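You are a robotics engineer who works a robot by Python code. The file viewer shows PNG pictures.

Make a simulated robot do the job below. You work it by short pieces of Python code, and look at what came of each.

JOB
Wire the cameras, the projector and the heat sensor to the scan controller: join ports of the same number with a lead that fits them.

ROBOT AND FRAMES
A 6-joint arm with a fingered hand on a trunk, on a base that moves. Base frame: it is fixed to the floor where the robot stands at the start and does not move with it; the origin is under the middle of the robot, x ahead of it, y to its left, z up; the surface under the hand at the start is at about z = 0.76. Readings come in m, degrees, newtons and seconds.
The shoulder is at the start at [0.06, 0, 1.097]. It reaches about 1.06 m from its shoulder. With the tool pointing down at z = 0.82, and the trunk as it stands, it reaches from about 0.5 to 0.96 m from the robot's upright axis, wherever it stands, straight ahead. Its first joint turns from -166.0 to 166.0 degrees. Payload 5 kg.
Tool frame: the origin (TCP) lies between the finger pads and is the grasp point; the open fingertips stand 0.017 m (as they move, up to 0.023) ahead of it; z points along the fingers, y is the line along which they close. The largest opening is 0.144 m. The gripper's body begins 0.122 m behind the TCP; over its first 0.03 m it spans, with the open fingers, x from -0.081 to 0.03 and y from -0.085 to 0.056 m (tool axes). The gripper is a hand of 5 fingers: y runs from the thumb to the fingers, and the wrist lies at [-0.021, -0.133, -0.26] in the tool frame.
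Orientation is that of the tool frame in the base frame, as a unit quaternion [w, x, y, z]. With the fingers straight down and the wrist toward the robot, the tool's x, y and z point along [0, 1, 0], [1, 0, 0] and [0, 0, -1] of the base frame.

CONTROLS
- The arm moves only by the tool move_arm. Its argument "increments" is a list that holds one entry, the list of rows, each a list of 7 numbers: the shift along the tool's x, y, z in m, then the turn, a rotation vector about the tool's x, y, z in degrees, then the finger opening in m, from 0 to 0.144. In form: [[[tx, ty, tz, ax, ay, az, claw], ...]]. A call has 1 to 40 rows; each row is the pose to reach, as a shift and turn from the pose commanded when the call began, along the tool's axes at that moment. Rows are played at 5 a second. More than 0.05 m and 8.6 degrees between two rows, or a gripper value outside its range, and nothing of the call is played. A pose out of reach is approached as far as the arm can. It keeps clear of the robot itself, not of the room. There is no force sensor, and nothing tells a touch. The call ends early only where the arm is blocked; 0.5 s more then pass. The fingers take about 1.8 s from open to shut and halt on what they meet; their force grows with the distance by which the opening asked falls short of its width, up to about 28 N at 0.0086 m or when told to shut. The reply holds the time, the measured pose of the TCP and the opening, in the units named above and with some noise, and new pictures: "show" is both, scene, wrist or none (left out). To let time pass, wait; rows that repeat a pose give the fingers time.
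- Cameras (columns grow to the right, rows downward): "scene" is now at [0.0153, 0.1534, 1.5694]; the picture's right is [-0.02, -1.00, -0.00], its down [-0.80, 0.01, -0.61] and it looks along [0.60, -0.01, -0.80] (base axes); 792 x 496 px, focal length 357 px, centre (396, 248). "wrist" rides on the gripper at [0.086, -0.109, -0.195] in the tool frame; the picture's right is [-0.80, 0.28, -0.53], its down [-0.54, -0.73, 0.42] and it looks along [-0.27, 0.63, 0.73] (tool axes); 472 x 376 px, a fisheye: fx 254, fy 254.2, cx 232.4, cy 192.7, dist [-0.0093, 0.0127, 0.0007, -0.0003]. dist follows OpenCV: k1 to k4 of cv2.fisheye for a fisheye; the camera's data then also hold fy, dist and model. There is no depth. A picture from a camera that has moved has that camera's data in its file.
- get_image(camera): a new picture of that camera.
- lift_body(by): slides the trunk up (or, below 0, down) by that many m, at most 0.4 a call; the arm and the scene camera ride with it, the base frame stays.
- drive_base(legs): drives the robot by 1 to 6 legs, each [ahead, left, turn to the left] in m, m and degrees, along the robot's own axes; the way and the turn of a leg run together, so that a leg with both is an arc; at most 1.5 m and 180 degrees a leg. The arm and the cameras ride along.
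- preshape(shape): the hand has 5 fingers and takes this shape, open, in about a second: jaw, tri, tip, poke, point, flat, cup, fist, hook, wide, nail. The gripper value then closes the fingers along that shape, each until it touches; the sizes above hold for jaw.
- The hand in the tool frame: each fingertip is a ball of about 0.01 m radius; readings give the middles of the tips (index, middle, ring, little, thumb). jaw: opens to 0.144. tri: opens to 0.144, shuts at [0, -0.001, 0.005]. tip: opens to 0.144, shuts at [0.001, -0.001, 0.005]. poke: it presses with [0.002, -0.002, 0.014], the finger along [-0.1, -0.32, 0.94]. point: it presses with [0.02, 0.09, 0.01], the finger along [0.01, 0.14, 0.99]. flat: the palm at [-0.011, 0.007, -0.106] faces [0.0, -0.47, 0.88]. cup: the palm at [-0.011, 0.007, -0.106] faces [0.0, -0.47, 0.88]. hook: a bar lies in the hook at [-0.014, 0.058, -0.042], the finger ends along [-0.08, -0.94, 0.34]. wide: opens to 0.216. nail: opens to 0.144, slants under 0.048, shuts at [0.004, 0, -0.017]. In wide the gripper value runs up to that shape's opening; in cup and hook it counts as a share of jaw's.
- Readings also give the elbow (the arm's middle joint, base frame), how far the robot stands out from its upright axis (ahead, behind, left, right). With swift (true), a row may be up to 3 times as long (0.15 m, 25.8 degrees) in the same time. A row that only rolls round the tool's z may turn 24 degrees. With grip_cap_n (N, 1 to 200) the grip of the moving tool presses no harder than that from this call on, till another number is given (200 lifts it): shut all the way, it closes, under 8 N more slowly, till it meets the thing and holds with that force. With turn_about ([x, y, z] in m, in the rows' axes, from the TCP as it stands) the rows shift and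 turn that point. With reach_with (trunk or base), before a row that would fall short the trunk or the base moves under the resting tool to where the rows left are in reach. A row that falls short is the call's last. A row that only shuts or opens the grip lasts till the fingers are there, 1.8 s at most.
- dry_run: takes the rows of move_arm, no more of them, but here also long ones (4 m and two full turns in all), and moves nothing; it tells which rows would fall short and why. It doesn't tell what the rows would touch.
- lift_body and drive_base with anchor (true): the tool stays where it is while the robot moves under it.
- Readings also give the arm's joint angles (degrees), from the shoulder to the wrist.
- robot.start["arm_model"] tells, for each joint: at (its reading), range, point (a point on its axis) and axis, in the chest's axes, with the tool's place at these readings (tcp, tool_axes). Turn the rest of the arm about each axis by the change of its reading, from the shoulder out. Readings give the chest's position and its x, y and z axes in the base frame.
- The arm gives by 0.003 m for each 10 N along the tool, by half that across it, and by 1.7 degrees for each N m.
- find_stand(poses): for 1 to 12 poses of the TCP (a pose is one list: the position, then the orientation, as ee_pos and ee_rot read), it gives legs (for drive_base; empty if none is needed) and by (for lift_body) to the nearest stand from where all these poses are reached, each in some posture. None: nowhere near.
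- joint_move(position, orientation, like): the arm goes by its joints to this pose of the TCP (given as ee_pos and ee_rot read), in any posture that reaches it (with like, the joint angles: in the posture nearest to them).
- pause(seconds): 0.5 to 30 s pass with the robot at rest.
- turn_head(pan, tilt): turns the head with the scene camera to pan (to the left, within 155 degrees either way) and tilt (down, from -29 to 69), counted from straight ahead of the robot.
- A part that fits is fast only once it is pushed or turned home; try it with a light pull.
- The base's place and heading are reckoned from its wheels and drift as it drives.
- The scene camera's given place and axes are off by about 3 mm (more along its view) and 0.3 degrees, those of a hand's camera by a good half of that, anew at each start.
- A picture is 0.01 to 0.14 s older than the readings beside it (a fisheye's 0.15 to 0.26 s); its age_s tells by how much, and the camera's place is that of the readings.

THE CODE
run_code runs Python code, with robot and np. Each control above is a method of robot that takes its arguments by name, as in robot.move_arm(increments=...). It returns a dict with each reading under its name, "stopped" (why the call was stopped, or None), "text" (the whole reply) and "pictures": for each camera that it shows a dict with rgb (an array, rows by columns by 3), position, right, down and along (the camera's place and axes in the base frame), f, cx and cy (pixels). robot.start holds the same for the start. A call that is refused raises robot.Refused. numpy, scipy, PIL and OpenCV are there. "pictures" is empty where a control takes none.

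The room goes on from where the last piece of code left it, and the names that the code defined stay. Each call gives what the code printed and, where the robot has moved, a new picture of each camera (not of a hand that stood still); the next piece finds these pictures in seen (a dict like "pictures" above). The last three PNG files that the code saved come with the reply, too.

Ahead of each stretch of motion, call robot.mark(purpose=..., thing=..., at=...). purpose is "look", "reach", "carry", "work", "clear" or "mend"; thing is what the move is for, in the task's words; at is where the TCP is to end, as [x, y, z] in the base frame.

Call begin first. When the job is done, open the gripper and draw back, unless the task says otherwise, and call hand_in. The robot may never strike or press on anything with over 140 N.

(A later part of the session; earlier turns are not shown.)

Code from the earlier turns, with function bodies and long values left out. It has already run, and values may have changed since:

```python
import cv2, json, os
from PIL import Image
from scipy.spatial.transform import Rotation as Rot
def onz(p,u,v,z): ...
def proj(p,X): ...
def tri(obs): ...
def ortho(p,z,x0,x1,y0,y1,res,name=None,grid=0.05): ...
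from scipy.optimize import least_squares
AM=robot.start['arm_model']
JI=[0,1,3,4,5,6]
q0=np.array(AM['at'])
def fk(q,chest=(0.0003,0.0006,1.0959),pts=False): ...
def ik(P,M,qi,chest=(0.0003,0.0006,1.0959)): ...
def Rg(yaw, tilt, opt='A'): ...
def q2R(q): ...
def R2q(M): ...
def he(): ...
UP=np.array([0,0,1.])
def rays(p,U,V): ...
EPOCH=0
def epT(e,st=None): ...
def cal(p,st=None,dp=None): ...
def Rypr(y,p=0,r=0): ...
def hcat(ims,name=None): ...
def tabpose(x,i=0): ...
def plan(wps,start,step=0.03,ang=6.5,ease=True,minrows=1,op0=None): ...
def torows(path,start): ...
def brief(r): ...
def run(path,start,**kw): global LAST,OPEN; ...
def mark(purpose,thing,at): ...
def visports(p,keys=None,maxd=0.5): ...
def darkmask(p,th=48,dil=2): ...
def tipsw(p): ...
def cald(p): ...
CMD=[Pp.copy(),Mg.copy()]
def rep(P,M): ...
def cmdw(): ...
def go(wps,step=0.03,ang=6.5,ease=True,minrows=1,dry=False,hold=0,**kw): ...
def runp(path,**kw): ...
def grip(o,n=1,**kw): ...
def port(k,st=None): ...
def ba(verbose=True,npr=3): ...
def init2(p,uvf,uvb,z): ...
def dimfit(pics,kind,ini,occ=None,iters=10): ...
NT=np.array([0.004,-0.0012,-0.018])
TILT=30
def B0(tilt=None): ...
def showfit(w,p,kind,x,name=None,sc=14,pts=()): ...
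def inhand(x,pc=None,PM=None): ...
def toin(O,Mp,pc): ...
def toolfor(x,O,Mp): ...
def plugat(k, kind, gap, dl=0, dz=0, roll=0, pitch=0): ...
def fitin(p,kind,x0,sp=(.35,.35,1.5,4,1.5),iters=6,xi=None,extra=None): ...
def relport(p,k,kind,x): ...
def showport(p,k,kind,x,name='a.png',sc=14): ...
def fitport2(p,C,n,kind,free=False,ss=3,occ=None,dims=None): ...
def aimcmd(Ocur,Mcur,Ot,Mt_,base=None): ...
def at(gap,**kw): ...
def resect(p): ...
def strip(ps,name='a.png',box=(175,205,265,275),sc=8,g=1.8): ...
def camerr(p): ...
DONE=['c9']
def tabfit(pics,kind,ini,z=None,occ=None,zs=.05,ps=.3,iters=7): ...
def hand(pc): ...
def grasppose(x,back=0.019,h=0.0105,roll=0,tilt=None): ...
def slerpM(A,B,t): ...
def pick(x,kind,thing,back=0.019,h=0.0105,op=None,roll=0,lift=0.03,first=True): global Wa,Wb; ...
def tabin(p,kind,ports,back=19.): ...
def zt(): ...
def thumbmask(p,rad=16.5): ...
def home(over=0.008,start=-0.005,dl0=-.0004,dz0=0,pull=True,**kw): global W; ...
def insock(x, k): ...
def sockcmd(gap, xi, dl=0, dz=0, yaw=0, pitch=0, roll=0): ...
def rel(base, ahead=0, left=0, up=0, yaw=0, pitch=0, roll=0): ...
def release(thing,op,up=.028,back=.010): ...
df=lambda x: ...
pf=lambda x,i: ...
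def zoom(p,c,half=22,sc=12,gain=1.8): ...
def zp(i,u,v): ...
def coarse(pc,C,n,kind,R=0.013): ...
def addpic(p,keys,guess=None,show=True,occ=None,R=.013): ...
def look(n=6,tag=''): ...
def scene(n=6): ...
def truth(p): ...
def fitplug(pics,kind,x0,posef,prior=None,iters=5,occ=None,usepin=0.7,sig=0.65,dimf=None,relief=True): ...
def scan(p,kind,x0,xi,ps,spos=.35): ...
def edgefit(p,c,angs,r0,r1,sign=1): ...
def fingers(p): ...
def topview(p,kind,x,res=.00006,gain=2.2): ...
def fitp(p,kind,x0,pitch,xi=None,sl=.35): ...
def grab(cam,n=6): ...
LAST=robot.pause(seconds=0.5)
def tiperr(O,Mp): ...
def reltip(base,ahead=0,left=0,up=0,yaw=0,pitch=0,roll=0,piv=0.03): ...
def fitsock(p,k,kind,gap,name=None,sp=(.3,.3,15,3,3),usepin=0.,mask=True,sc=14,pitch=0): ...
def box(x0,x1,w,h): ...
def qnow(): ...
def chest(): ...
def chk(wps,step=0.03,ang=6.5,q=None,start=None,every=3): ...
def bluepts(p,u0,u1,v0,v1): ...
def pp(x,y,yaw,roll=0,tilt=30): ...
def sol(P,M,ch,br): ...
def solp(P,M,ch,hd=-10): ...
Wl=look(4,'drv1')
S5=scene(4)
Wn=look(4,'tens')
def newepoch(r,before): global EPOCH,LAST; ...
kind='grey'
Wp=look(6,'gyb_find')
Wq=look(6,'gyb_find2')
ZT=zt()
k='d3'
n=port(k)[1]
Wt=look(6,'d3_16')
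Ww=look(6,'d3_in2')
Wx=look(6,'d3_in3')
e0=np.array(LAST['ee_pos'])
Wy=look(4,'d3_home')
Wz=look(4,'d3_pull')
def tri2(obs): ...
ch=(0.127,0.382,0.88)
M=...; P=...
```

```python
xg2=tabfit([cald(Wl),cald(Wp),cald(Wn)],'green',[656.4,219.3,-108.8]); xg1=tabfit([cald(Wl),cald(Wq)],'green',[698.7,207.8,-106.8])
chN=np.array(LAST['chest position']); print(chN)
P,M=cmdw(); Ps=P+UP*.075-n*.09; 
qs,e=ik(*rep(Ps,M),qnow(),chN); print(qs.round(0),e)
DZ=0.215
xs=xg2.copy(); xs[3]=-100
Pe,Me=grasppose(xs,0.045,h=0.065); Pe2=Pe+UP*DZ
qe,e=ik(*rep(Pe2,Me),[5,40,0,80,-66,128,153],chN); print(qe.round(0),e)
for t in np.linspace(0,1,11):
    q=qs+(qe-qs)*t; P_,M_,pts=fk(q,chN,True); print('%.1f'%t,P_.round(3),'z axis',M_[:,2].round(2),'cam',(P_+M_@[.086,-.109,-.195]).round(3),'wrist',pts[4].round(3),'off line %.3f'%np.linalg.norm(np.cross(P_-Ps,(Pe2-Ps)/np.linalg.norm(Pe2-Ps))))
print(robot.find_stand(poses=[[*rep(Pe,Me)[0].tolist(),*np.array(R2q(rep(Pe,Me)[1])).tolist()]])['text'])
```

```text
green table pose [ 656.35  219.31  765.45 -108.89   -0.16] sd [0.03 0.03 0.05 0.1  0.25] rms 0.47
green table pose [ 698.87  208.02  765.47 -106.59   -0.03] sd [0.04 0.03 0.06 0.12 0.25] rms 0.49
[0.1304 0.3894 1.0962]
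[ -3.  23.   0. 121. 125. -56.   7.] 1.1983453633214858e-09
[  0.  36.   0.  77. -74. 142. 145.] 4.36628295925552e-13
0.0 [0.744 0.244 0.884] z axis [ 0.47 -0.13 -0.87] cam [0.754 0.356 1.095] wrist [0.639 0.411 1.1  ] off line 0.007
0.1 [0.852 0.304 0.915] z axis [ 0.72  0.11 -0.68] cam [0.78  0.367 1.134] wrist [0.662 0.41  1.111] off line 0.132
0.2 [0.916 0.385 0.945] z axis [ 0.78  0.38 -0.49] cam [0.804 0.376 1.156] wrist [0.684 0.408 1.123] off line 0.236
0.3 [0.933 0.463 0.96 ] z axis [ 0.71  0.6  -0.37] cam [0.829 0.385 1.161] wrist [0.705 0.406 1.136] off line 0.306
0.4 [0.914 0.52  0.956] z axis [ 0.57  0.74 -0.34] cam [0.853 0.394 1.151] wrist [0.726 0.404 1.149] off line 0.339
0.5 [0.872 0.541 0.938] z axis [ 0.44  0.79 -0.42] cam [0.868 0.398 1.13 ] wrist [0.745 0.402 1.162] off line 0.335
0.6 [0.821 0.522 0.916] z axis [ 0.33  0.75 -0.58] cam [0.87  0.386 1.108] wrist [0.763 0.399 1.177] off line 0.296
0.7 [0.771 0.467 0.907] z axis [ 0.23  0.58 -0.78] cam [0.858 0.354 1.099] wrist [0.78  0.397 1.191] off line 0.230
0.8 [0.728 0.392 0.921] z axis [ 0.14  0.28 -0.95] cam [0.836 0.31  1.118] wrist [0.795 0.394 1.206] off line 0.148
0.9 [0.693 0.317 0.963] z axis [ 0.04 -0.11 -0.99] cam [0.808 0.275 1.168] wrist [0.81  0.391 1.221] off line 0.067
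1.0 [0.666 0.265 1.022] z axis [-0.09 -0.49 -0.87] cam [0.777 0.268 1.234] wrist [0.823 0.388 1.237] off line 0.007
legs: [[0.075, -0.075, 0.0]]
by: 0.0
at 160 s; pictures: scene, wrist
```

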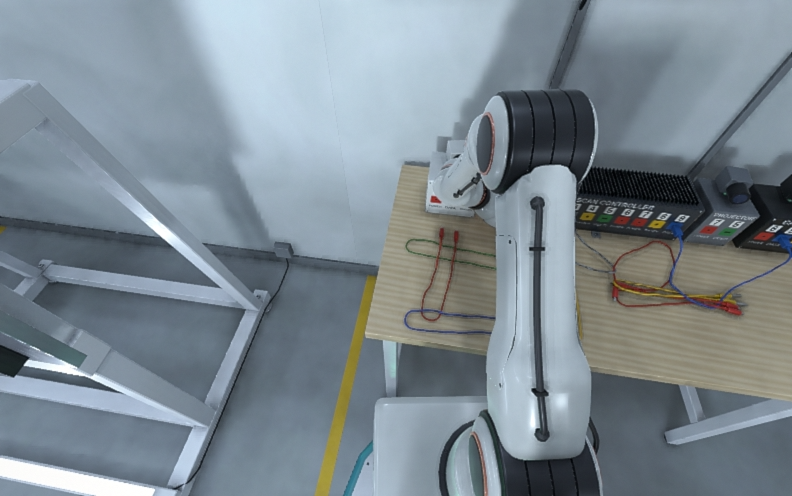

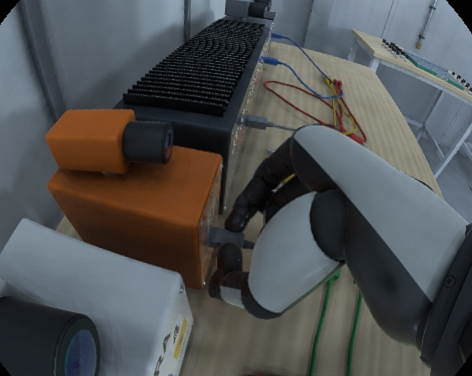

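```python
def flippath(qs,qe,ch,N=26,m=10,q4x=20,xmax=0.75,zmin=0.87,wj=.45):
    J=JI; Ps_,_=fk(qs,ch); Pe_,_=fk(qe,ch)
    Q=np.array([qs+(qe-qs)*t for t in np.linspace(0,1,N+1)])
    Q[:,5]=np.interp(np.arange(N+1),[0,m,N],[qs[5],0,qe[5]]); Q[:,4]=np.interp(np.arange(N+1),[0,m-2,m+2,N],[qs[4],q4x,q4x,qe[4]])
    def full(x):
        R=Q.copy(); R[1:-1][:,J]=x.reshape(-1,6); R[np.ix_(np.arange(1,N),J)]=x.reshape(-1,6); return R
    def f(x):
        R=full(x); F=[fk(q,ch) for q in R]; P=np.array([a[0] for a in F]); M=Rot.from_matrix(np.array([a[1] for a in F]))
        dr=np.degrees((M[1:]*M[:-1].inv()).as_rotvec()).ravel(); dq=np.diff(R[:,J],axis=0)
        return np.r_[dr,wj*dq.ravel(),np.diff(P,axis=0).ravel()*500,R[m,5]*5,np.diff(R[m-1:m+2,4])*6,(np.abs(np.diff(R[m-1:m+2,5]))-8)*2,np.clip(P[:,0]-xmax,0,None)*3000,np.clip(zmin-P[:,2],0,None)*3000,np.diff(dq,axis=0).ravel()*.7]
    from scipy.sparse import lil_matrix
    r=least_squares(f,Q[1:-1][:,J].ravel(),max_nfev=12); R=full(r.x); return R,r.cost
import time; t0=time.time()
R_,c_=flippath(qs,qe,chN,N=24,m=9); print(c_,time.time()-t0)
pv=None
for q in R_:
    P_,M_,pts=fk(q,chN,True); print(q.round(0),P_.round(3),M_[:,2].round(2),'cam',(P_+M_@[.086,-.109,-.195]).round(2),'%.1f'%(0 if pv is None else np.degrees(Rot.from_matrix(M_@pv.T).magnitude()))); pv=M_
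```

```text
1281.7697875374204 10.832807064056396
[ -3.  23.   0. 121. 125. -56.   7.] [0.744 0.244 0.884] [ 0.47 -0.13 -0.87] cam [0.75 0.36 1.1 ] 0.0
[ -1.  20.   0. 126. 114. -48.  15.] [0.742 0.242 0.886] [ 0.56 -0.07 -0.82] cam [0.72 0.34 1.1 ] 7.1
[  2.  17.   0. 131. 102. -41.  24.] [0.739 0.242 0.889] [ 0.64 -0.01 -0.77] cam [0.7  0.33 1.11] 6.7
[  5.  15.   0. 135.  89. -35.  34.] [0.735 0.241 0.893] [ 0.7   0.06 -0.71] cam [0.68 0.31 1.11] 6.2
[  8.  13.   0. 137.  76. -29.  43.] [0.732 0.241 0.896] [ 0.74  0.12 -0.66] cam [0.66 0.29 1.12] 5.7
[ 11.  11.   0. 139.  62. -23.  54.] [0.729 0.24  0.901] [ 0.76  0.19 -0.62] cam [0.64 0.28 1.12] 5.2
[ 14.  10.   0. 140.  49. -18.  64.] [0.726 0.24  0.906] [ 0.78  0.24 -0.58] cam [0.64 0.26 1.13] 4.6
[ 17.   9.   0. 140.  38. -13.  73.] [0.723 0.24  0.911] [ 0.78  0.28 -0.56] cam [0.63 0.24 1.13] 4.1
[ 19.   7.   0. 139.  30.  -7.  79.] [0.72  0.24  0.916] [ 0.78  0.31 -0.55] cam [0.63 0.23 1.14] 4.1
[ 20.   6.   0. 138.  30.   0.  82.] [0.717 0.241 0.922] [ 0.79  0.31 -0.52] cam [0.63 0.21 1.14] 7.5
[ 21.   5.   0. 137.  29.   7.  84.] [0.714 0.243 0.928] [ 0.81  0.31 -0.5 ] cam [0.63 0.19 1.15] 7.7
[ 22.   4.   0. 135.  22.  15.  90.] [0.711 0.243 0.935] [ 0.8   0.33 -0.51] cam [0.63 0.18 1.15] 4.9
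[ 22.   4.   0. 132.  12.  23.  98.] [0.708 0.244 0.941] [ 0.77  0.33 -0.54] cam [0.64 0.17 1.16] 4.9
[ 22.   4.   0. 129.   2.  32. 106.] [0.705 0.244 0.948] [ 0.74  0.31 -0.59] cam [0.65 0.17 1.17] 5.5
[ 20.   4.   0. 125.  -7.  41. 115.] [0.702 0.245 0.955] [ 0.7   0.28 -0.65] cam [0.66 0.17 1.18] 6.1
[ 17.   5.   0. 121. -16.  51. 123.] [0.699 0.247 0.962] [ 0.66  0.22 -0.72] cam [0.68 0.18 1.19] 6.8
[ 14.   7.   0. 116. -24.  60. 129.] [0.695 0.248 0.969] [ 0.6   0.15 -0.79] cam [0.69 0.18 1.2 ] 7.3
[ 11.   9.   0. 112. -30.  70. 135.] [0.692 0.249 0.976] [ 0.53  0.07 -0.84] cam [0.7  0.2  1.21] 7.6
[  9.  12.   0. 107. -37.  80. 139.] [0.689 0.251 0.983] [ 0.46 -0.02 -0.89] cam [0.71 0.21 1.22] 7.8
[  6.  16.   0. 102. -42.  90. 143.] [0.685 0.253 0.99 ] [ 0.38 -0.11 -0.92] cam [0.73 0.22 1.22] 7.9
[  4.  20.   0.  97. -48. 101. 145.] [0.681 0.255 0.997] [ 0.29 -0.2  -0.94] cam [0.74 0.23 1.23] 8.0
[  3.  24.   0.  91. -54. 111. 146.] [0.677 0.257 1.003] [ 0.19 -0.28 -0.94] cam [0.75 0.24 1.23] 8.0
[  1.  28.   0.  86. -60. 121. 147.] [0.674 0.26  1.01 ] [ 0.1  -0.36 -0.93] cam [0.76 0.25 1.23] 7.9
[  1.  32.   0.  81. -67. 132. 146.] [0.67  0.262 1.016] [ 0.   -0.43 -0.9 ] cam [0.77 0.26 1.23] 7.8
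[  0.  36.   0.  77. -74. 142. 145.] [0.666 0.265 1.022] [-0.09 -0.49 -0.87] cam [0.78 0.27 1.23] 7.8
at 160 s; pictures: none, as the robot has not moved
```

```python
def unrep(P,M):
    Re,te=epT(EPOCH); return Re@P+te,Re@M
A_=np.array(LAST['chest axes']).T; hd_=np.arctan2(A_[1,0],A_[0,0])
P,M=cmdw(); w1=(P+UP*.028-n*.012,M,0.021)
fl=[(*unrep(*fk(q,chN)),0.021+0.009*i/24) for i,q in enumerate(R_)]
pre=plan([w1,fl[0]],(P,M),step=0.03,ang=6.5,ease=False,op0=0.021)
pre=[(P+UP*.008-n*.002,M,0.021)]+pre
path=pre+fl[1:]+[fl[-1]]
print(len(path),[p_[0].round(3).tolist() for p_ in pre])
print(robot.dry_run(increments=[torows(path,(P,M))])['text'])
```

```text
31 [[0.827, 0.222, 0.817], [0.821, 0.224, 0.832], [0.807, 0.226, 0.849], [0.79, 0.229, 0.864], [0.767, 0.233, 0.876], [0.741, 0.237, 0.884]]
would fall short: row 16 (row 16: the arm can't take that pose from this posture; short by 0.007 m and 7.0 degrees; another posture of the arm reaches the last pose; with reach_with the robot looks for a place from which the rows are in reach)
fingertips at the last pose, as now bent (base frame): [[0.651, 0.271, 1.038], [0.677, 0.316, 1.089], [0.685, 0.34, 1.085], [0.689, 0.358, 1.084], [0.683, 0.27, 1.039]]
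at 160 s; pictures: scene, wrist
```

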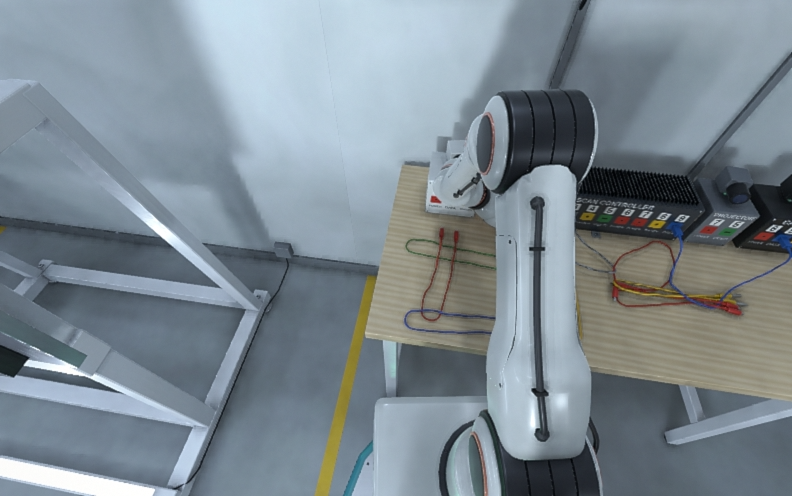

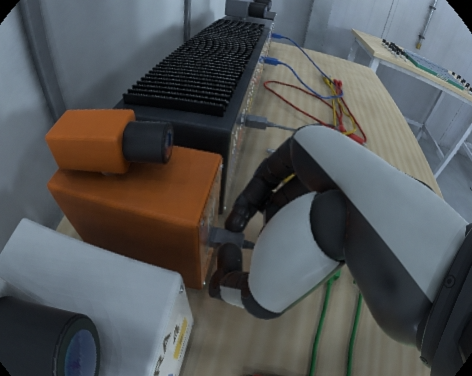

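```python
def jsim(qa,qb,ch,show=False):
    Pa,_=fk(qa,ch);Pb,_=fk(qb,ch); out=[]
    for t in np.linspace(0,1,21):
        P_,M_=fk(qa+(qb-qa)*t,ch); u=np.clip((P_-Pa)@(Pb-Pa)/np.sum((Pb-Pa)**2),0,1); out.append([*P_,np.linalg.norm(P_-Pa-u*(Pb-Pa))])
    out=np.array(out)
    if show: print(out[::2].round(3))
    return 'xmax %.3f y %.3f..%.3f zmin %.3f off %.3f'%(out[:,0].max(),out[:,1].min(),out[:,1].max(),out[:,2].min(),out[:,3].max())
for i in (2,3,4,5,6,7):
    for j in (14,18,24): print(i,j,jsim(R_[i],R_[j],chN))
```

```text
2 14 xmax 0.814 y 0.242..0.312 zmin 0.889 off 0.120
2 18 xmax 0.848 y 0.242..0.417 zmin 0.889 off 0.208
2 24 xmax 0.865 y 0.242..0.504 zmin 0.889 off 0.278
3 14 xmax 0.794 y 0.241..0.307 zmin 0.893 off 0.101
3 18 xmax 0.823 y 0.241..0.402 zmin 0.893 off 0.182
3 24 xmax 0.836 y 0.241..0.478 zmin 0.890 off 0.245
4 14 xmax 0.775 y 0.241..0.300 zmin 0.896 off 0.081
4 18 xmax 0.800 y 0.241..0.383 zmin 0.896 off 0.156
4 24 xmax 0.809 y 0.241..0.446 zmin 0.884 off 0.211
5 14 xmax 0.759 y 0.240..0.290 zmin 0.901 off 0.063
5 18 xmax 0.779 y 0.240..0.361 zmin 0.901 off 0.129
5 24 xmax 0.785 y 0.240..0.412 zmin 0.879 off 0.176
6 14 xmax 0.746 y 0.240..0.279 zmin 0.906 off 0.047
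6 18 xmax 0.763 y 0.240..0.340 zmin 0.906 off 0.104
6 24 xmax 0.765 y 0.240..0.378 zmin 0.876 off 0.142
7 14 xmax 0.735 y 0.240..0.269 zmin 0.911 off 0.033
7 18 xmax 0.749 y 0.240..0.320 zmin 0.911 off 0.082
7 24 xmax 0.749 y 0.240..0.348 zmin 0.877 off 0.113
at 160 s; pictures: none, as the robot has not moved
```

```python
w1=release('grey lead, sensor port 3',0.021)
P5,M5=unrep(*fk(R_[5],chN))
go([w1,(w1[0]+UP*.025-n*.035,slerpM(w1[1],M5,.25),0.024),(P5,M5,0.030)],step=0.035,ang=7.5)
mark('reach','green lead, near plug',Pe)
def jmove(P,M,like):
    global LAST
    Pr,Mr=rep(P,M); r=robot.joint_move(position=Pr.tolist(),orientation=np.array(R2q(Mr)).tolist(),like=np.array(like,float).tolist()); LAST=r; CMD[:]=Pr,Mr; brief(r)
    print('  meas-cmd mm',((np.array(r['ee_pos'])-Pr)*1e3).round(1),np.degrees(Rot.from_matrix(q2R(r['ee_rot'])@Mr.T).as_rotvec()).round(2)); return r
jmove(Pe2,Me,qe);
```

```text
t 162.0 stopped None pos [0.8329, 0.2292, 0.8094] open 0.0222 tips [0.0043, 0.0219, -0.0159] [0.0036, -0.0223, -0.0179] q [-1.2, 41.8, 0.0, 102.0, 124.0, -55.1, 6.3] trunk [-0.506, 0.084]
  meas-cmd mm [-0.2  1.1  0.7] deg [-0.24  0.07 -0.38]
t 164.0 stopped None pos [0.7279, 0.2402, 0.9009] open 0.0278 tips [0.0024, 0.025, -0.0167] [0.0028, -0.0254, -0.0182] q [10.9, 11.4, 0.0, 139.2, 62.2, -23.8, 54.3] trunk [-0.506, 0.084]
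  meas-cmd mm [-1.1 -0.1  0. ] deg [-0.12 -0.29  0.03]
t 169.5 stopped None pos [0.6652, 0.2649, 1.0226] open 0.0278 tips [0.0024, 0.025, -0.0167] [0.0028, -0.0254, -0.0182] q [-0.1, 36.1, 0.0, 76.6, -74.0, 142.8, 144.5] trunk [-0.506, 0.084]
  meas-cmd mm [-0.5  0.4  0.3] [ 0.08  0.32 -0.06]
at 170 s; pictures: scene, wrist
```

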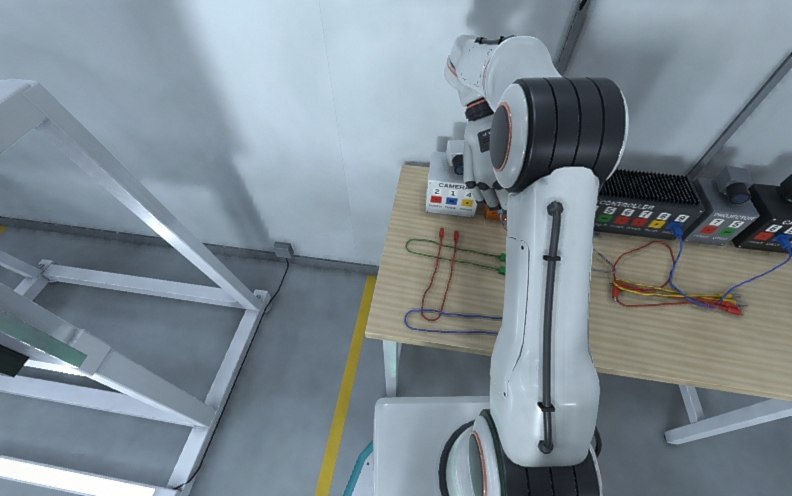

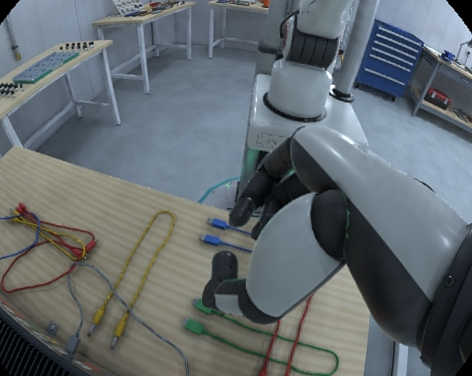

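```python
Wa1=look(6,'high'); S8=scene(4)
print(tri([(cal(Wa1),366,141),(cal(S8),376,402)]))
for z in (0.7,0.75,0.8,0.85): print(z,onz(cal(S8),376,400,z).round(3),onz(cal(Wa1),366,141,z).round(3),onz(cal(Wa1),251,122,z).round(3))
Image.fromarray(Wa1['rgb']).resize((1416,1128),Image.BICUBIC).save('a.png')
ortho(cal(Wa1),ZT+.004,0.40,0.86,-0.42,0.20,0.0005,'b.png');
```

```text
(array([0.29734756, 0.55989959, 0.91864193]), [array([1.6 , 0.58]), array([2.19, 1.21])])
0.7 [0.356 0.574 0.7  ] [-0.036  0.759  0.7  ] [-0.024  0.281  0.7  ]
0.75 [0.344 0.572 0.75 ] [0.04  0.712 0.75 ] [0.051 0.28  0.75 ]
0.8 [0.332 0.569 0.8  ] [0.116 0.666 0.8  ] [0.126 0.278 0.8  ]
0.85 [0.319 0.567 0.85 ] [0.192 0.619 0.85 ] [0.201 0.276 0.85 ]
at 170 s; pictures: a.png, b.png
```

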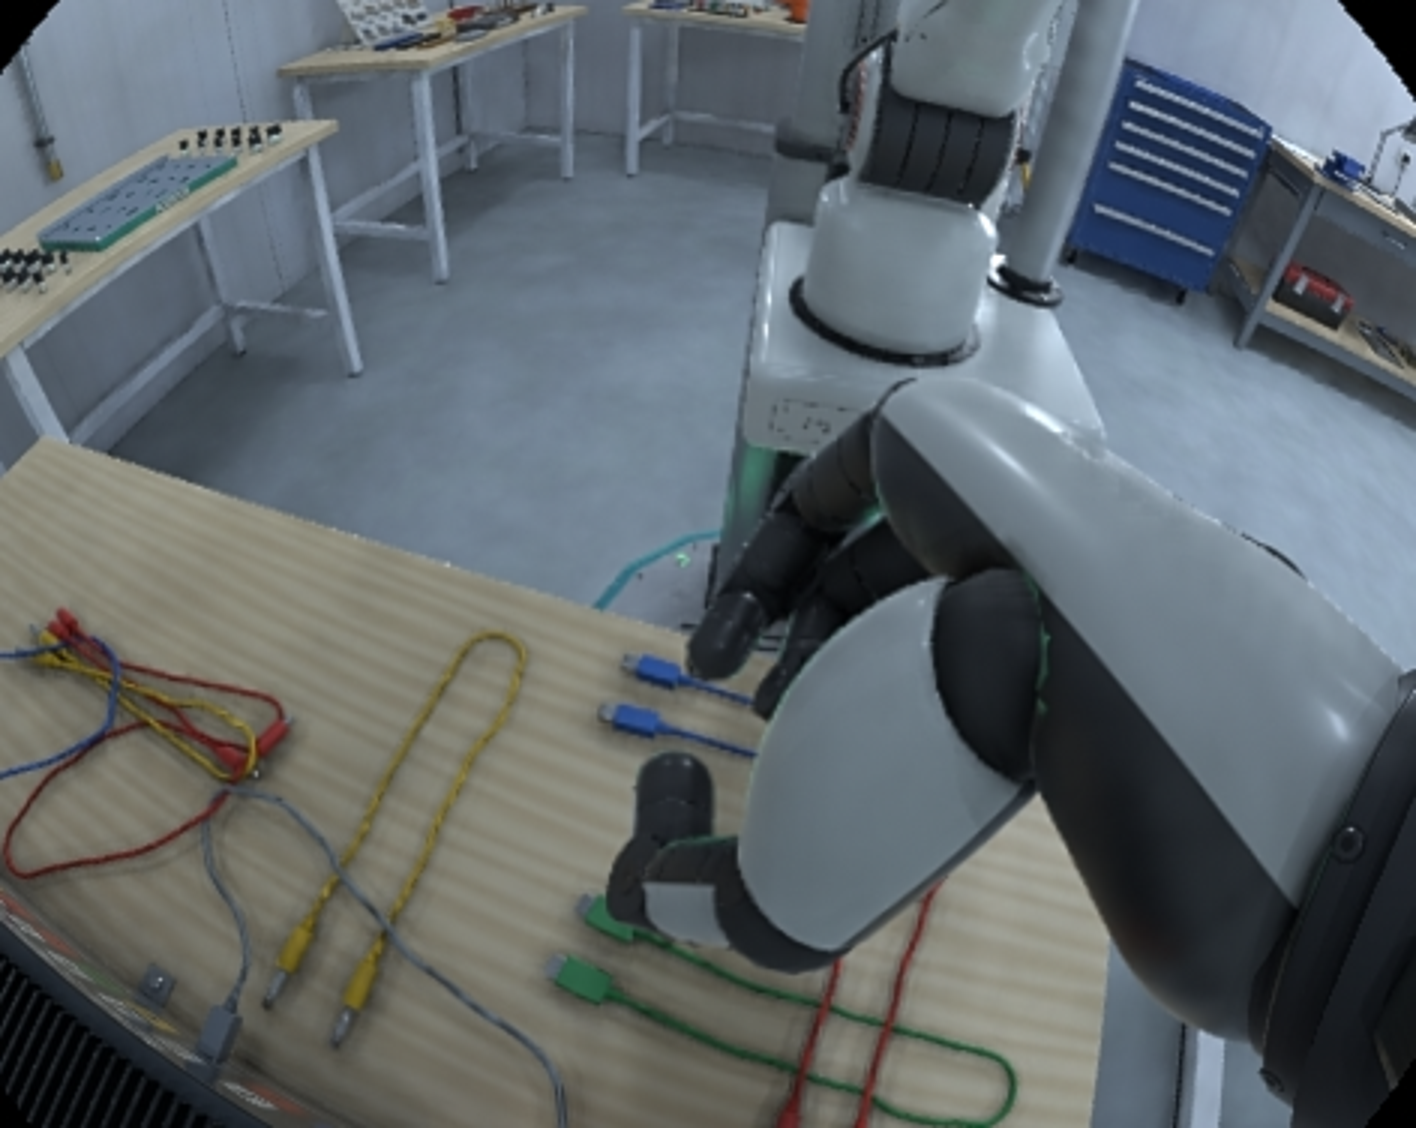

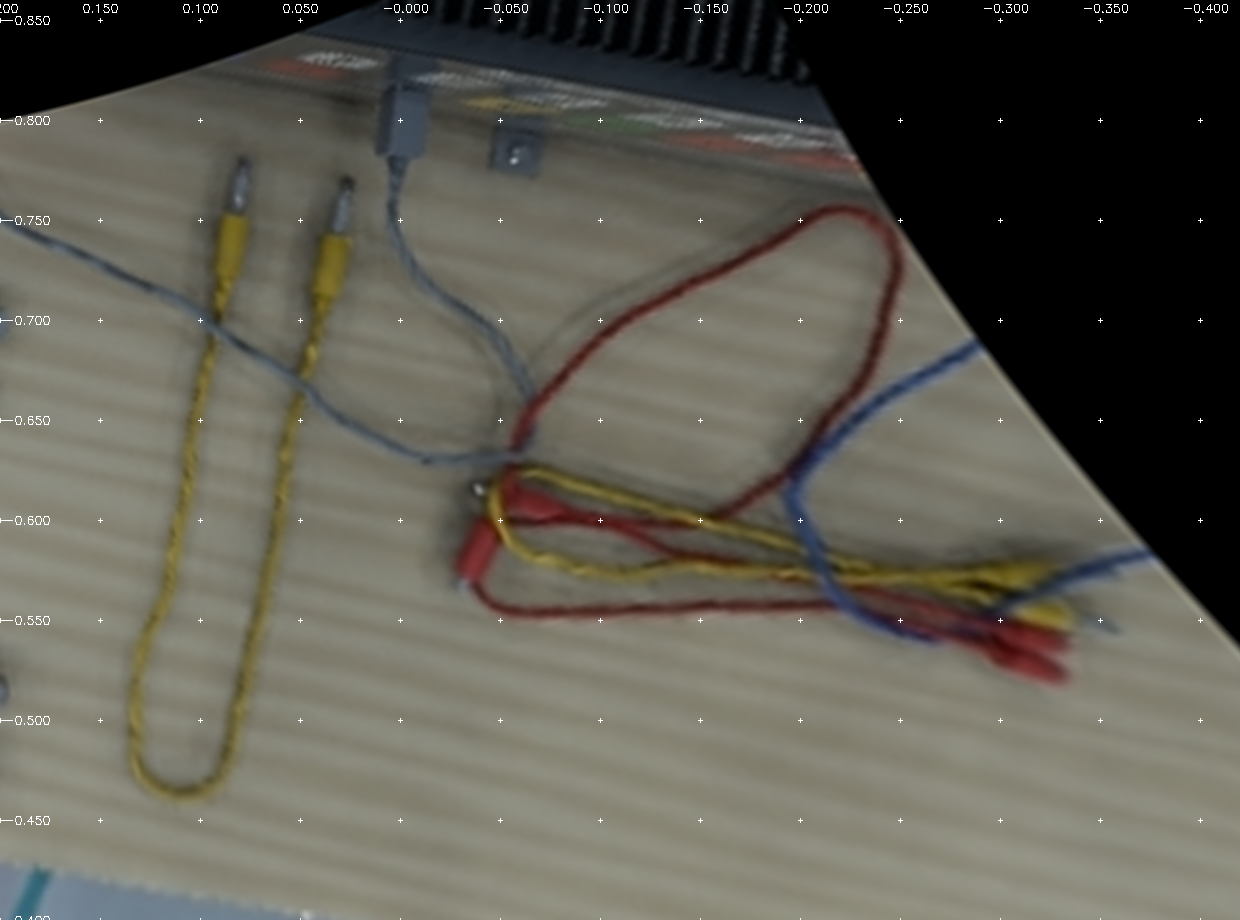

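```python
bef=LAST
r=robot.lift_body(by=-DZ); newepoch(r,bef); brief(r)
Wb1=look(6,'g2_pre'); S9=scene(6)
print(visports(Wb1))
Image.fromarray(Wb1['rgb']).resize((944,752),Image.BICUBIC).save('a.png')
Image.fromarray(S9['rgb']).resize((1584,992),Image.BICUBIC).save('b.png')
```

```text
chest [0.1295, 0.389, 0.8821] meas-cmd [ 0.3 -0.6 -0.3] [ 0.07  0.16 -0.02] None
t 172.7 stopped None pos [0.6651, 0.2645, 0.807] open 0.0278 tips [0.0024, 0.025, -0.0167] [0.0028, -0.0254, -0.0182] q [-0.2, 36.2, 0.0, 76.6, -73.8, 142.7, 144.7] trunk [-0.291, 0.299]
[]
at 173 s; pictures: scene, wrist, a.png, b.png
```

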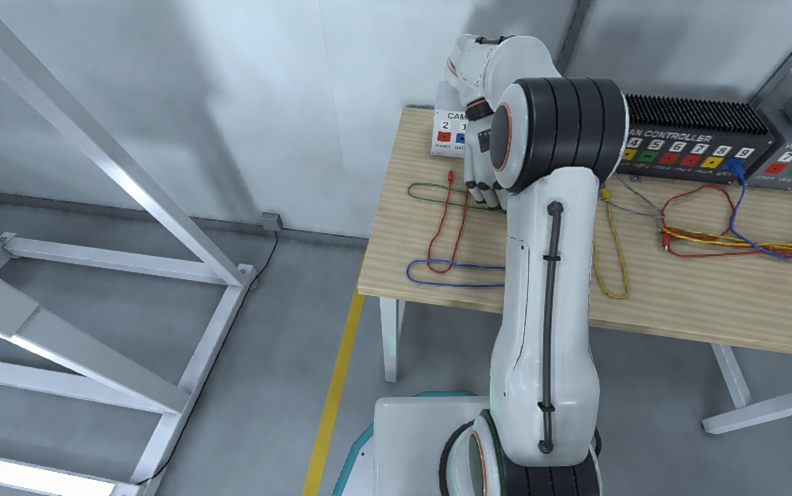

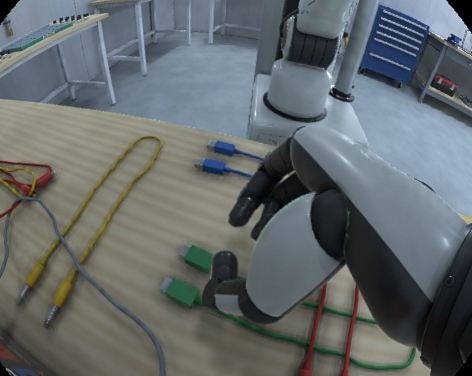

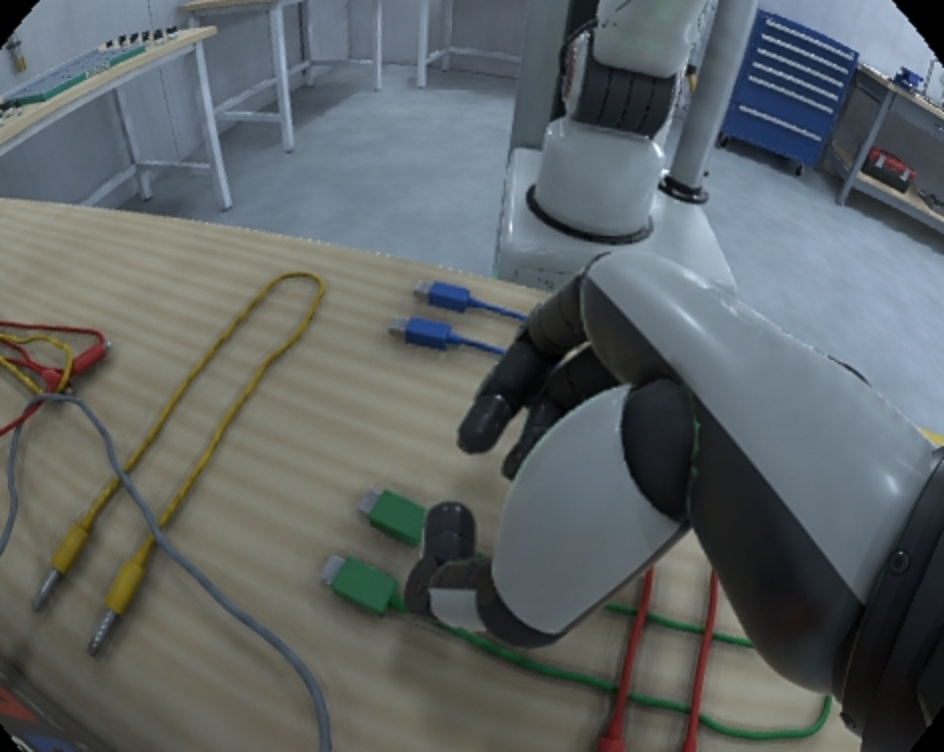

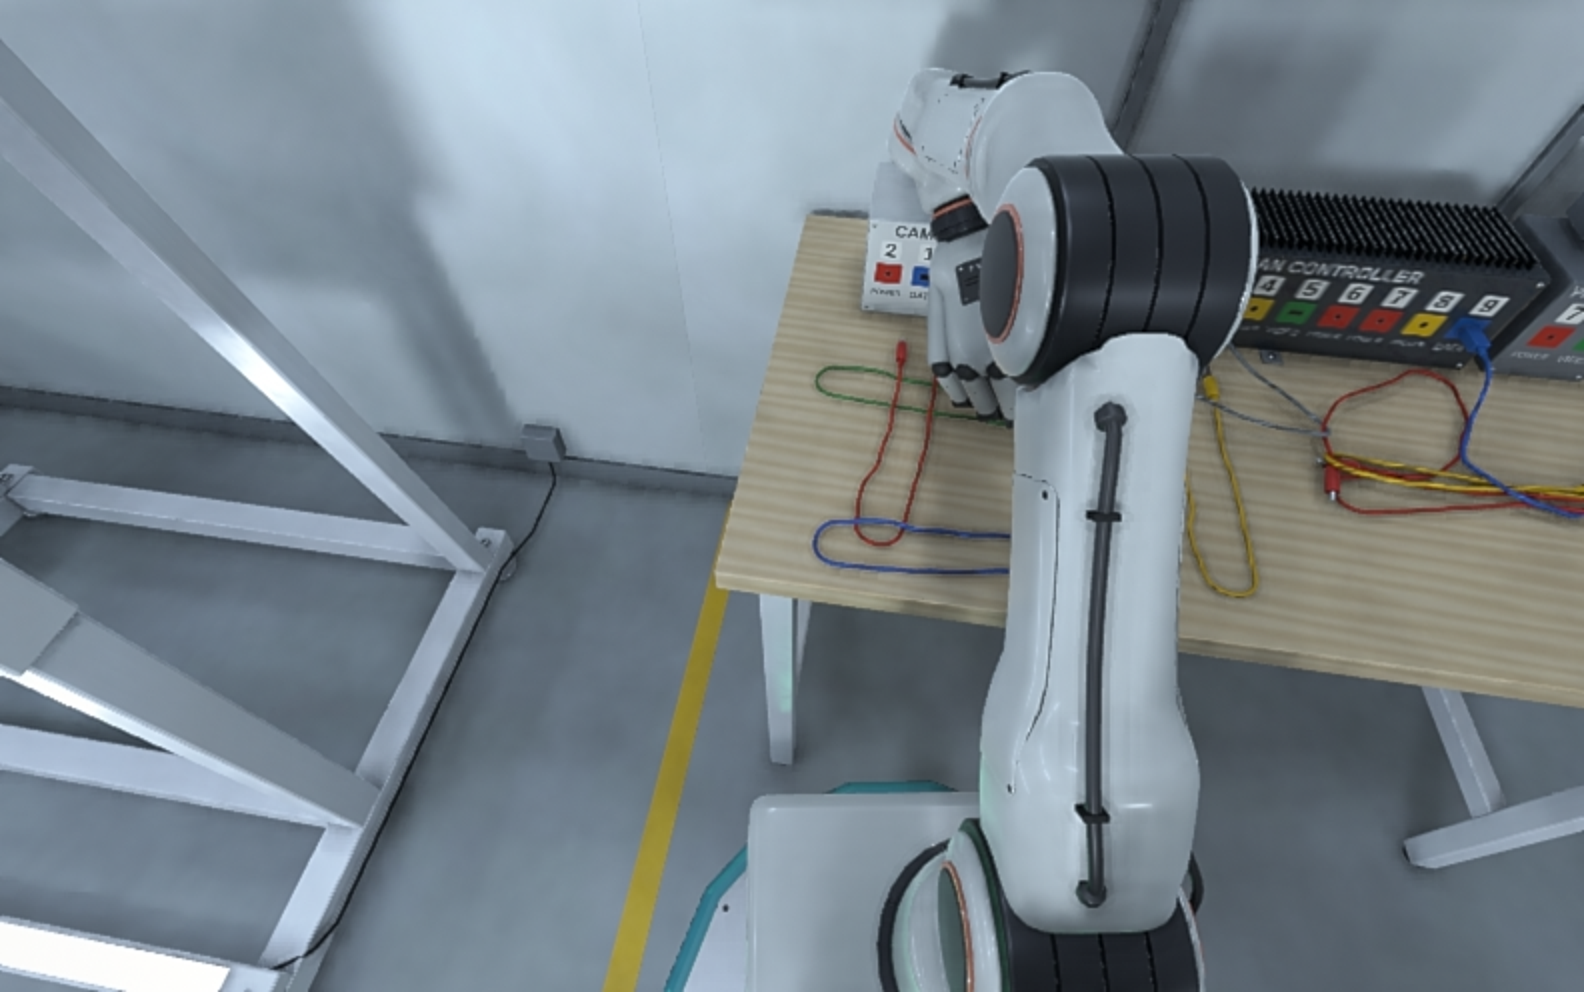

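```python
def axesfk(q,ch):
    R=np.eye(3);t=np.zeros(3);out=[]
    for i in JI:
        a=np.array(AM['axis'][i]);a/=np.linalg.norm(a);p=np.array(AM['point'][i])
        out.append((R@p+t+ch,R@a))
        Ri=Rot.from_rotvec(a*np.radians(q[i]-q0[i])).as_matrix(); t=R@(p-Ri@p)+t; R=R@Ri
    return out
chN=np.array(LAST['chest position']); ax=axesfk(qnow(),chN)
for a_ in ax: print(a_[0].round(3),a_[1].round(2))
im=np.array(Image.fromarray(S9['rgb']).crop((420,10,600,160)).resize((1080,900),Image.BICUBIC))
T_=lambda X:tuple(((proj(S9,X)-[420,10]+.5)*6).astype(int).tolist())
for (p_,a_),c_ in zip(ax[3:],((255,0,0),(0,200,0),(0,0,255))):
    cv2.line(im,T_(p_-a_*.08),T_(p_+a_*.08),c_,2); cv2.circle(im,T_(p_),6,c_,-1); cv2.circle(im,T_(p_+a_*.08),4,c_,1)
W_=ax[4][0]; d_=(W_-S9['position'])@S9['along']; cv2.circle(im,T_(W_),int(.05/d_*357*6),(255,255,0),1)
Image.fromarray(im).save('a.png')
wb=cal(Wb1)
print(tabfit([wb],'green',xg2[[0,1,3]],occ=[thumbmask(Wb1)]),tabfit([wb],'green',xg1[[0,1,3]]))
```

```text
[0.189 0.39  0.711] [ 0. -0. -1.]
[0.189 0.39  0.882] [-0.  1. -0.]
[0.429 0.391 1.145] [-0.  1. -0.]
[0.565 0.391 1.13 ] [ 0.92  0.   -0.39]
[0.823 0.392 1.022] [ 0.14  0.24 -0.96]
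[0.776 0.372 0.974] [-0.66 -0.29 -0.69]
green table pose [ 656.34  219.47  765.42 -108.69    0.03] sd [0.06 0.06 0.05 0.24 0.29] rms 0.37
green table pose [ 698.5   208.2   765.42 -106.94   -0.07] sd [0.06 0.05 0.05 0.21 0.28] rms 0.38
[ 656.34174313  219.4675282   765.4197178  -108.69184297    0.02686736] [ 698.5042213   208.19933893  765.41687126 -106.93818484   -0.07219511]
at 173 s; pictures: a.png
```

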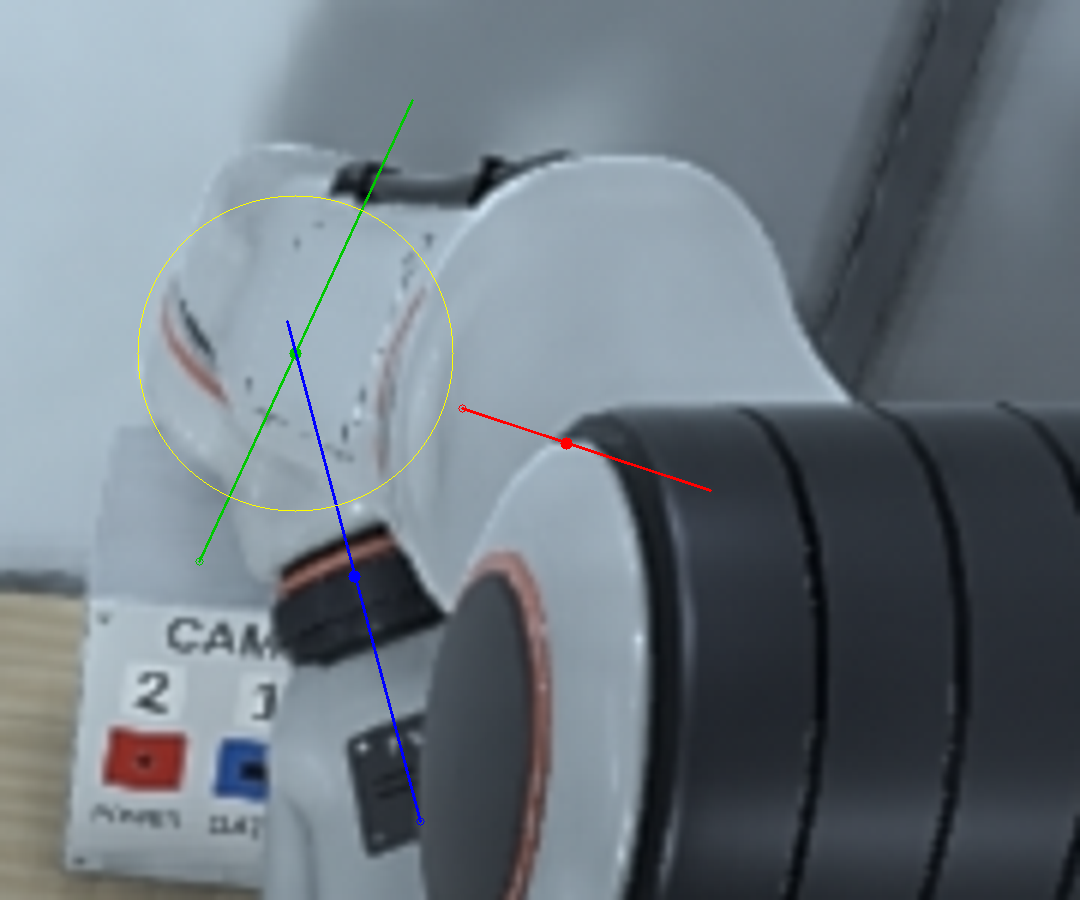

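```python
kind='green'
xs=xg2.copy(); xs[3]=-105
O,Mp=tabpose(xg2); G=O-Mp[:,0]*.0195; rt=-Mp[:,1]
def gp_(G,yaw,h,roll=0):
    Mg=Rypr(yaw,0,roll)@Rg(0,TILT); return np.array([G[0],G[1],ZT+h])-Mg@NT,Mg
wps=[(*gp_(G,-104,.036),.027),(*gp_(G,-105,.0205),.027),(*gp_(G+rt*.025,-111,.020),.027),(*gp_(G+rt*.0225,-111,.0105),.027)]
chk(wps,step=.012); go(wps,step=.012,dry=True)
mark('reach','green lead, near plug',wps[-1][0])
go(wps,step=.012)
Wc1=look(6,'g2_down'); camerr(Wc1)
xi=tabin(Wc1,'green',[])
showfit(cald(Wc1),Wc1,'green',xi,'b.png',sc=14);
```

```text
0 [0.661 0.254 0.805] [  1.  36.   0.  77. -73. 142. 145.] 
3 [0.66  0.233 0.781] [  3.  39.   0.  76. -70. 138. 149.] 
6 [0.647 0.237 0.763] [  4.  39.   0.  78. -65. 136. 155.] 
9 [0.638 0.24  0.753] [  5.  39.   0.  79. -63. 134. 158.] 
rows 10 max joint step 2.6
10 every row is in reach
fingertips at the last pose, as now bent (base frame): [[0.621, 0.26, 0.768], [0.663, 0.285, 0.805], [0.677, 0.307, 0.804], [0.686, 0.325, 0.803], [0.669, 0.242, 0.77]]
t 175.1 stopped None pos [0.6446, 0.2488, 0.7589] open 0.0278 tips [0.0027, 0.0239, -0.0153] [0.0045, -0.025, -0.0183] q [4.1, 38.2, 0.0, 80.1, -61.7, 132.7, 160.0] trunk [-0.291, 0.299]
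  meas-cmd mm [2.6 2.4 6.1] deg [-0.53 -1.38  0.14]
cam-cmd: ahead 2.0 left 2.5 up 7.0 rot [-0.59 -1.48  0.18]
green table pose [ 637.16  227.41  765.42 -115.95    0.05] sd [0.06 0.05 0.05 0.23 0.28] rms 0.48
in hand (table) [ 20.91   2.92 -12.11  -5.13   0.17  -1.59]
at 175 s; pictures: scene, wrist, b.png
```

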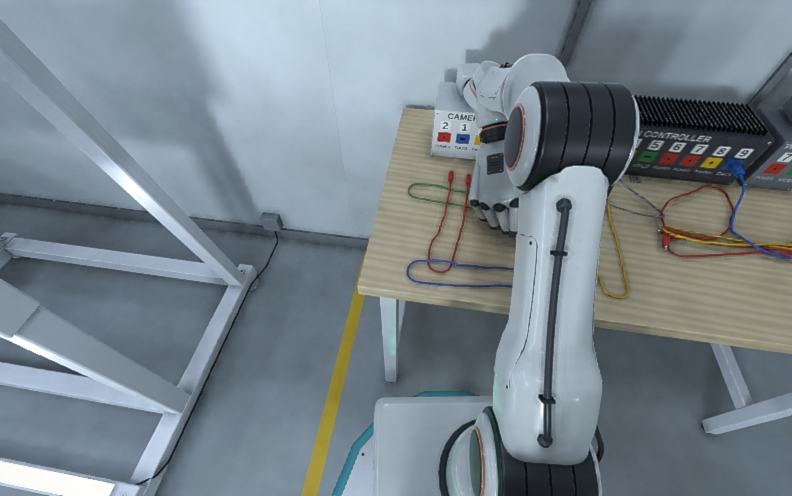

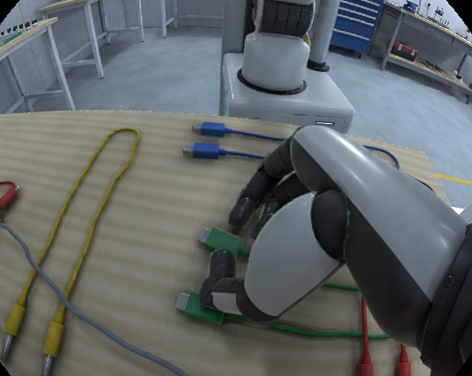

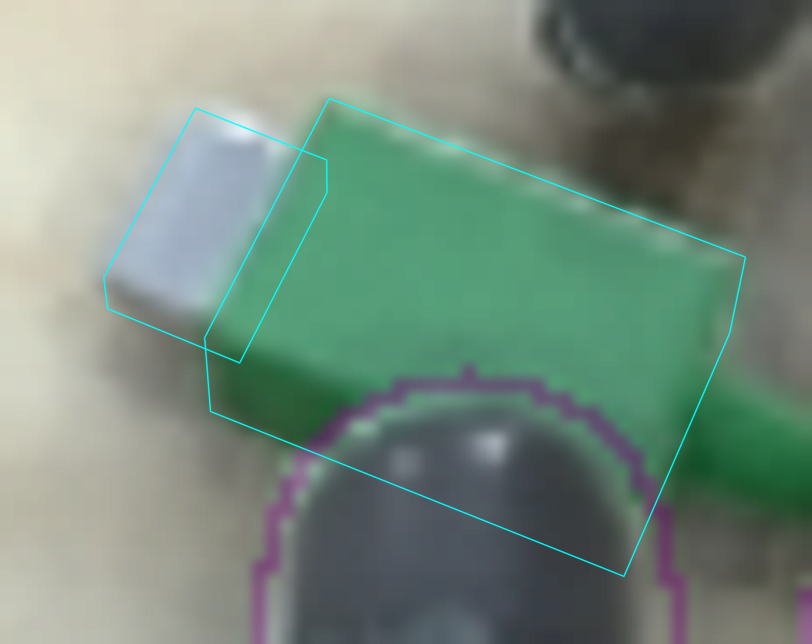

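```python
xg2=tabfit([cal(Wc1)],'green',[637.2,227.4,-116],occ=[thumbmask(Wc1)])
O,Mp=tabpose(xg2); G=O-Mp[:,0]*.0195; rt=-Mp[:,1]
wps=[(*gp_(G+rt*.003,-113,.0195),.027),(*gp_(G+rt*.018,-118,.019),.027),(*gp_(G+rt*.0155,-118,.0105),.027)]
chk(wps,step=.010)
mark('reach','green lead, near plug',wps[-1][0])
go(wps,step=.010)
Wd1=look(6,'g2_down2'); camerr(Wd1)
xi=tabin(Wd1,'green',[])
showfit(cald(Wd1),Wd1,'green',xi,'b.png',sc=14);
```

```text
green table pose [ 637.16  227.41  765.42 -115.95    0.05] sd [0.06 0.05 0.05 0.23 0.28] rms 0.48
0 [0.639 0.241 0.757] [  5.  40.   0.  78. -63. 136. 158.] 
3 [0.626 0.248 0.761] [  6.  39.   0.  79. -61. 137. 161.] 
5 [0.628 0.247 0.753] [  6.  40.   0.  79. -60. 136. 162.] 
rows 6 max joint step 2.9
t 176.7 stopped None pos [0.6319, 0.253, 0.7555] open 0.0278 tips [0.0027, 0.0239, -0.0153] [0.0029, -0.0248, -0.0181] q [5.7, 39.4, 0.0, 79.1, -60.0, 136.3, 162.1] trunk [-0.291, 0.299]
  meas-cmd mm [ 0.1 -0.5  2.7] deg [-0.14  0.06 -0.03]
cam-cmd: ahead -0.5 left -0.1 up 3.3 rot [-0.28 -0.02 -0.07]
green table pose [ 621.4   234.59  765.41 -123.91    0.12] sd [0.06 0.05 0.05 0.22 0.28] rms 0.57
in hand (table) [19.89  1.4  -8.36 -5.84 -0.1  -0.18]
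at 177 s; pictures: scene, wrist, b.png
```

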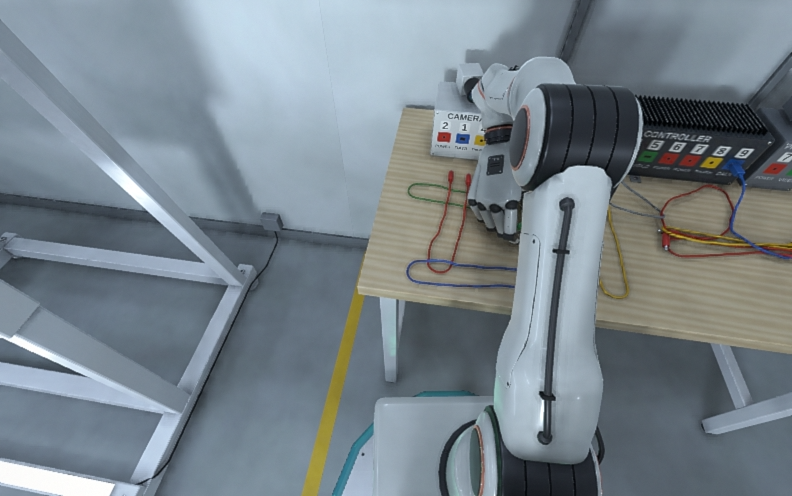

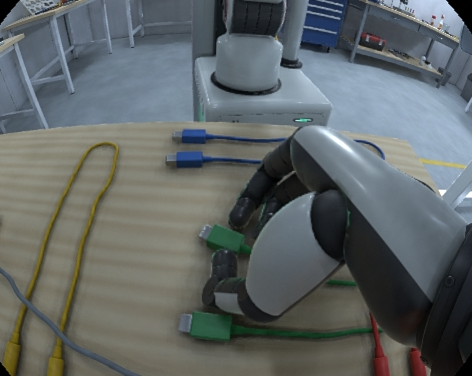

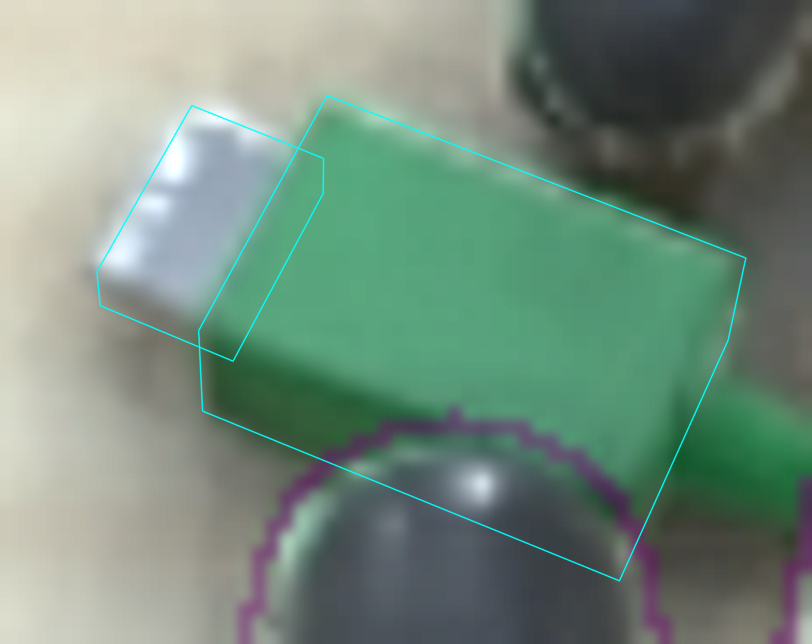

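```python
grip(0.0,1,grip_cap_n=8)
We1=look(4,'g2_shut'); xa=tabin(We1,'green',[]); print('du',np.diff(np.array(fingers(We1))[::-1,0]))
grip(0.0,1,grip_cap_n=200)
Wf1=look(4,'g2_full'); camerr(Wf1); xi=tabin(Wf1,'green',[]); print('du',np.diff(np.array(fingers(Wf1))[::-1,0]))
hcat([showfit(cald(We1),We1,'green',xa,None,sc=12),showfit(cald(Wf1),Wf1,'green',xi,None,sc=12)],'b.png');
```

```text
t 177.4 stopped None pos [0.6328, 0.2534, 0.7558] open 0.0183 tips [0.0039, 0.019, -0.0165] [0.004, -0.0211, -0.0174] q [5.7, 39.4, 0.0, 79.0, -59.9, 136.2, 162.2] trunk [-0.291, 0.299]
  meas-cmd mm [ 1.  -0.1  3. ] deg [-0.21 -0.11 -0.08]
green table pose [ 621.03  235.94  765.41 -124.56    0.25] sd [0.06 0.05 0.05 0.24 0.32] rms 0.6
in hand (table) [19.64 -1.01 -7.11 -6.55  0.14 -0.35]
du [-11.83353642]
t 178.1 stopped None pos [0.6329, 0.2545, 0.7538] open 0.0166 tips [0.0079, 0.0178, -0.0163] [0.0042, -0.0193, -0.0189] q [5.8, 39.5, 0.0, 79.1, -59.8, 136.0, 162.3] trunk [-0.291, 0.299]
  meas-cmd mm [1.1 1.  1. ] deg [-0.24  0.   -0.  ]
cam-cmd: ahead 0.4 left -0.4 up 2.6 rot [-0.2  -0.07 -0.14]
green table pose [ 621.05  233.62  765.41 -118.32    0.79] sd [0.07 0.05 0.05 0.32 0.54] rms 0.63
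in hand (table) [20.77 -1.31 -7.87 -0.19  0.65 -0.15]
du [-8.06763322]
at 178 s; pictures: scene, wrist, b.png
```

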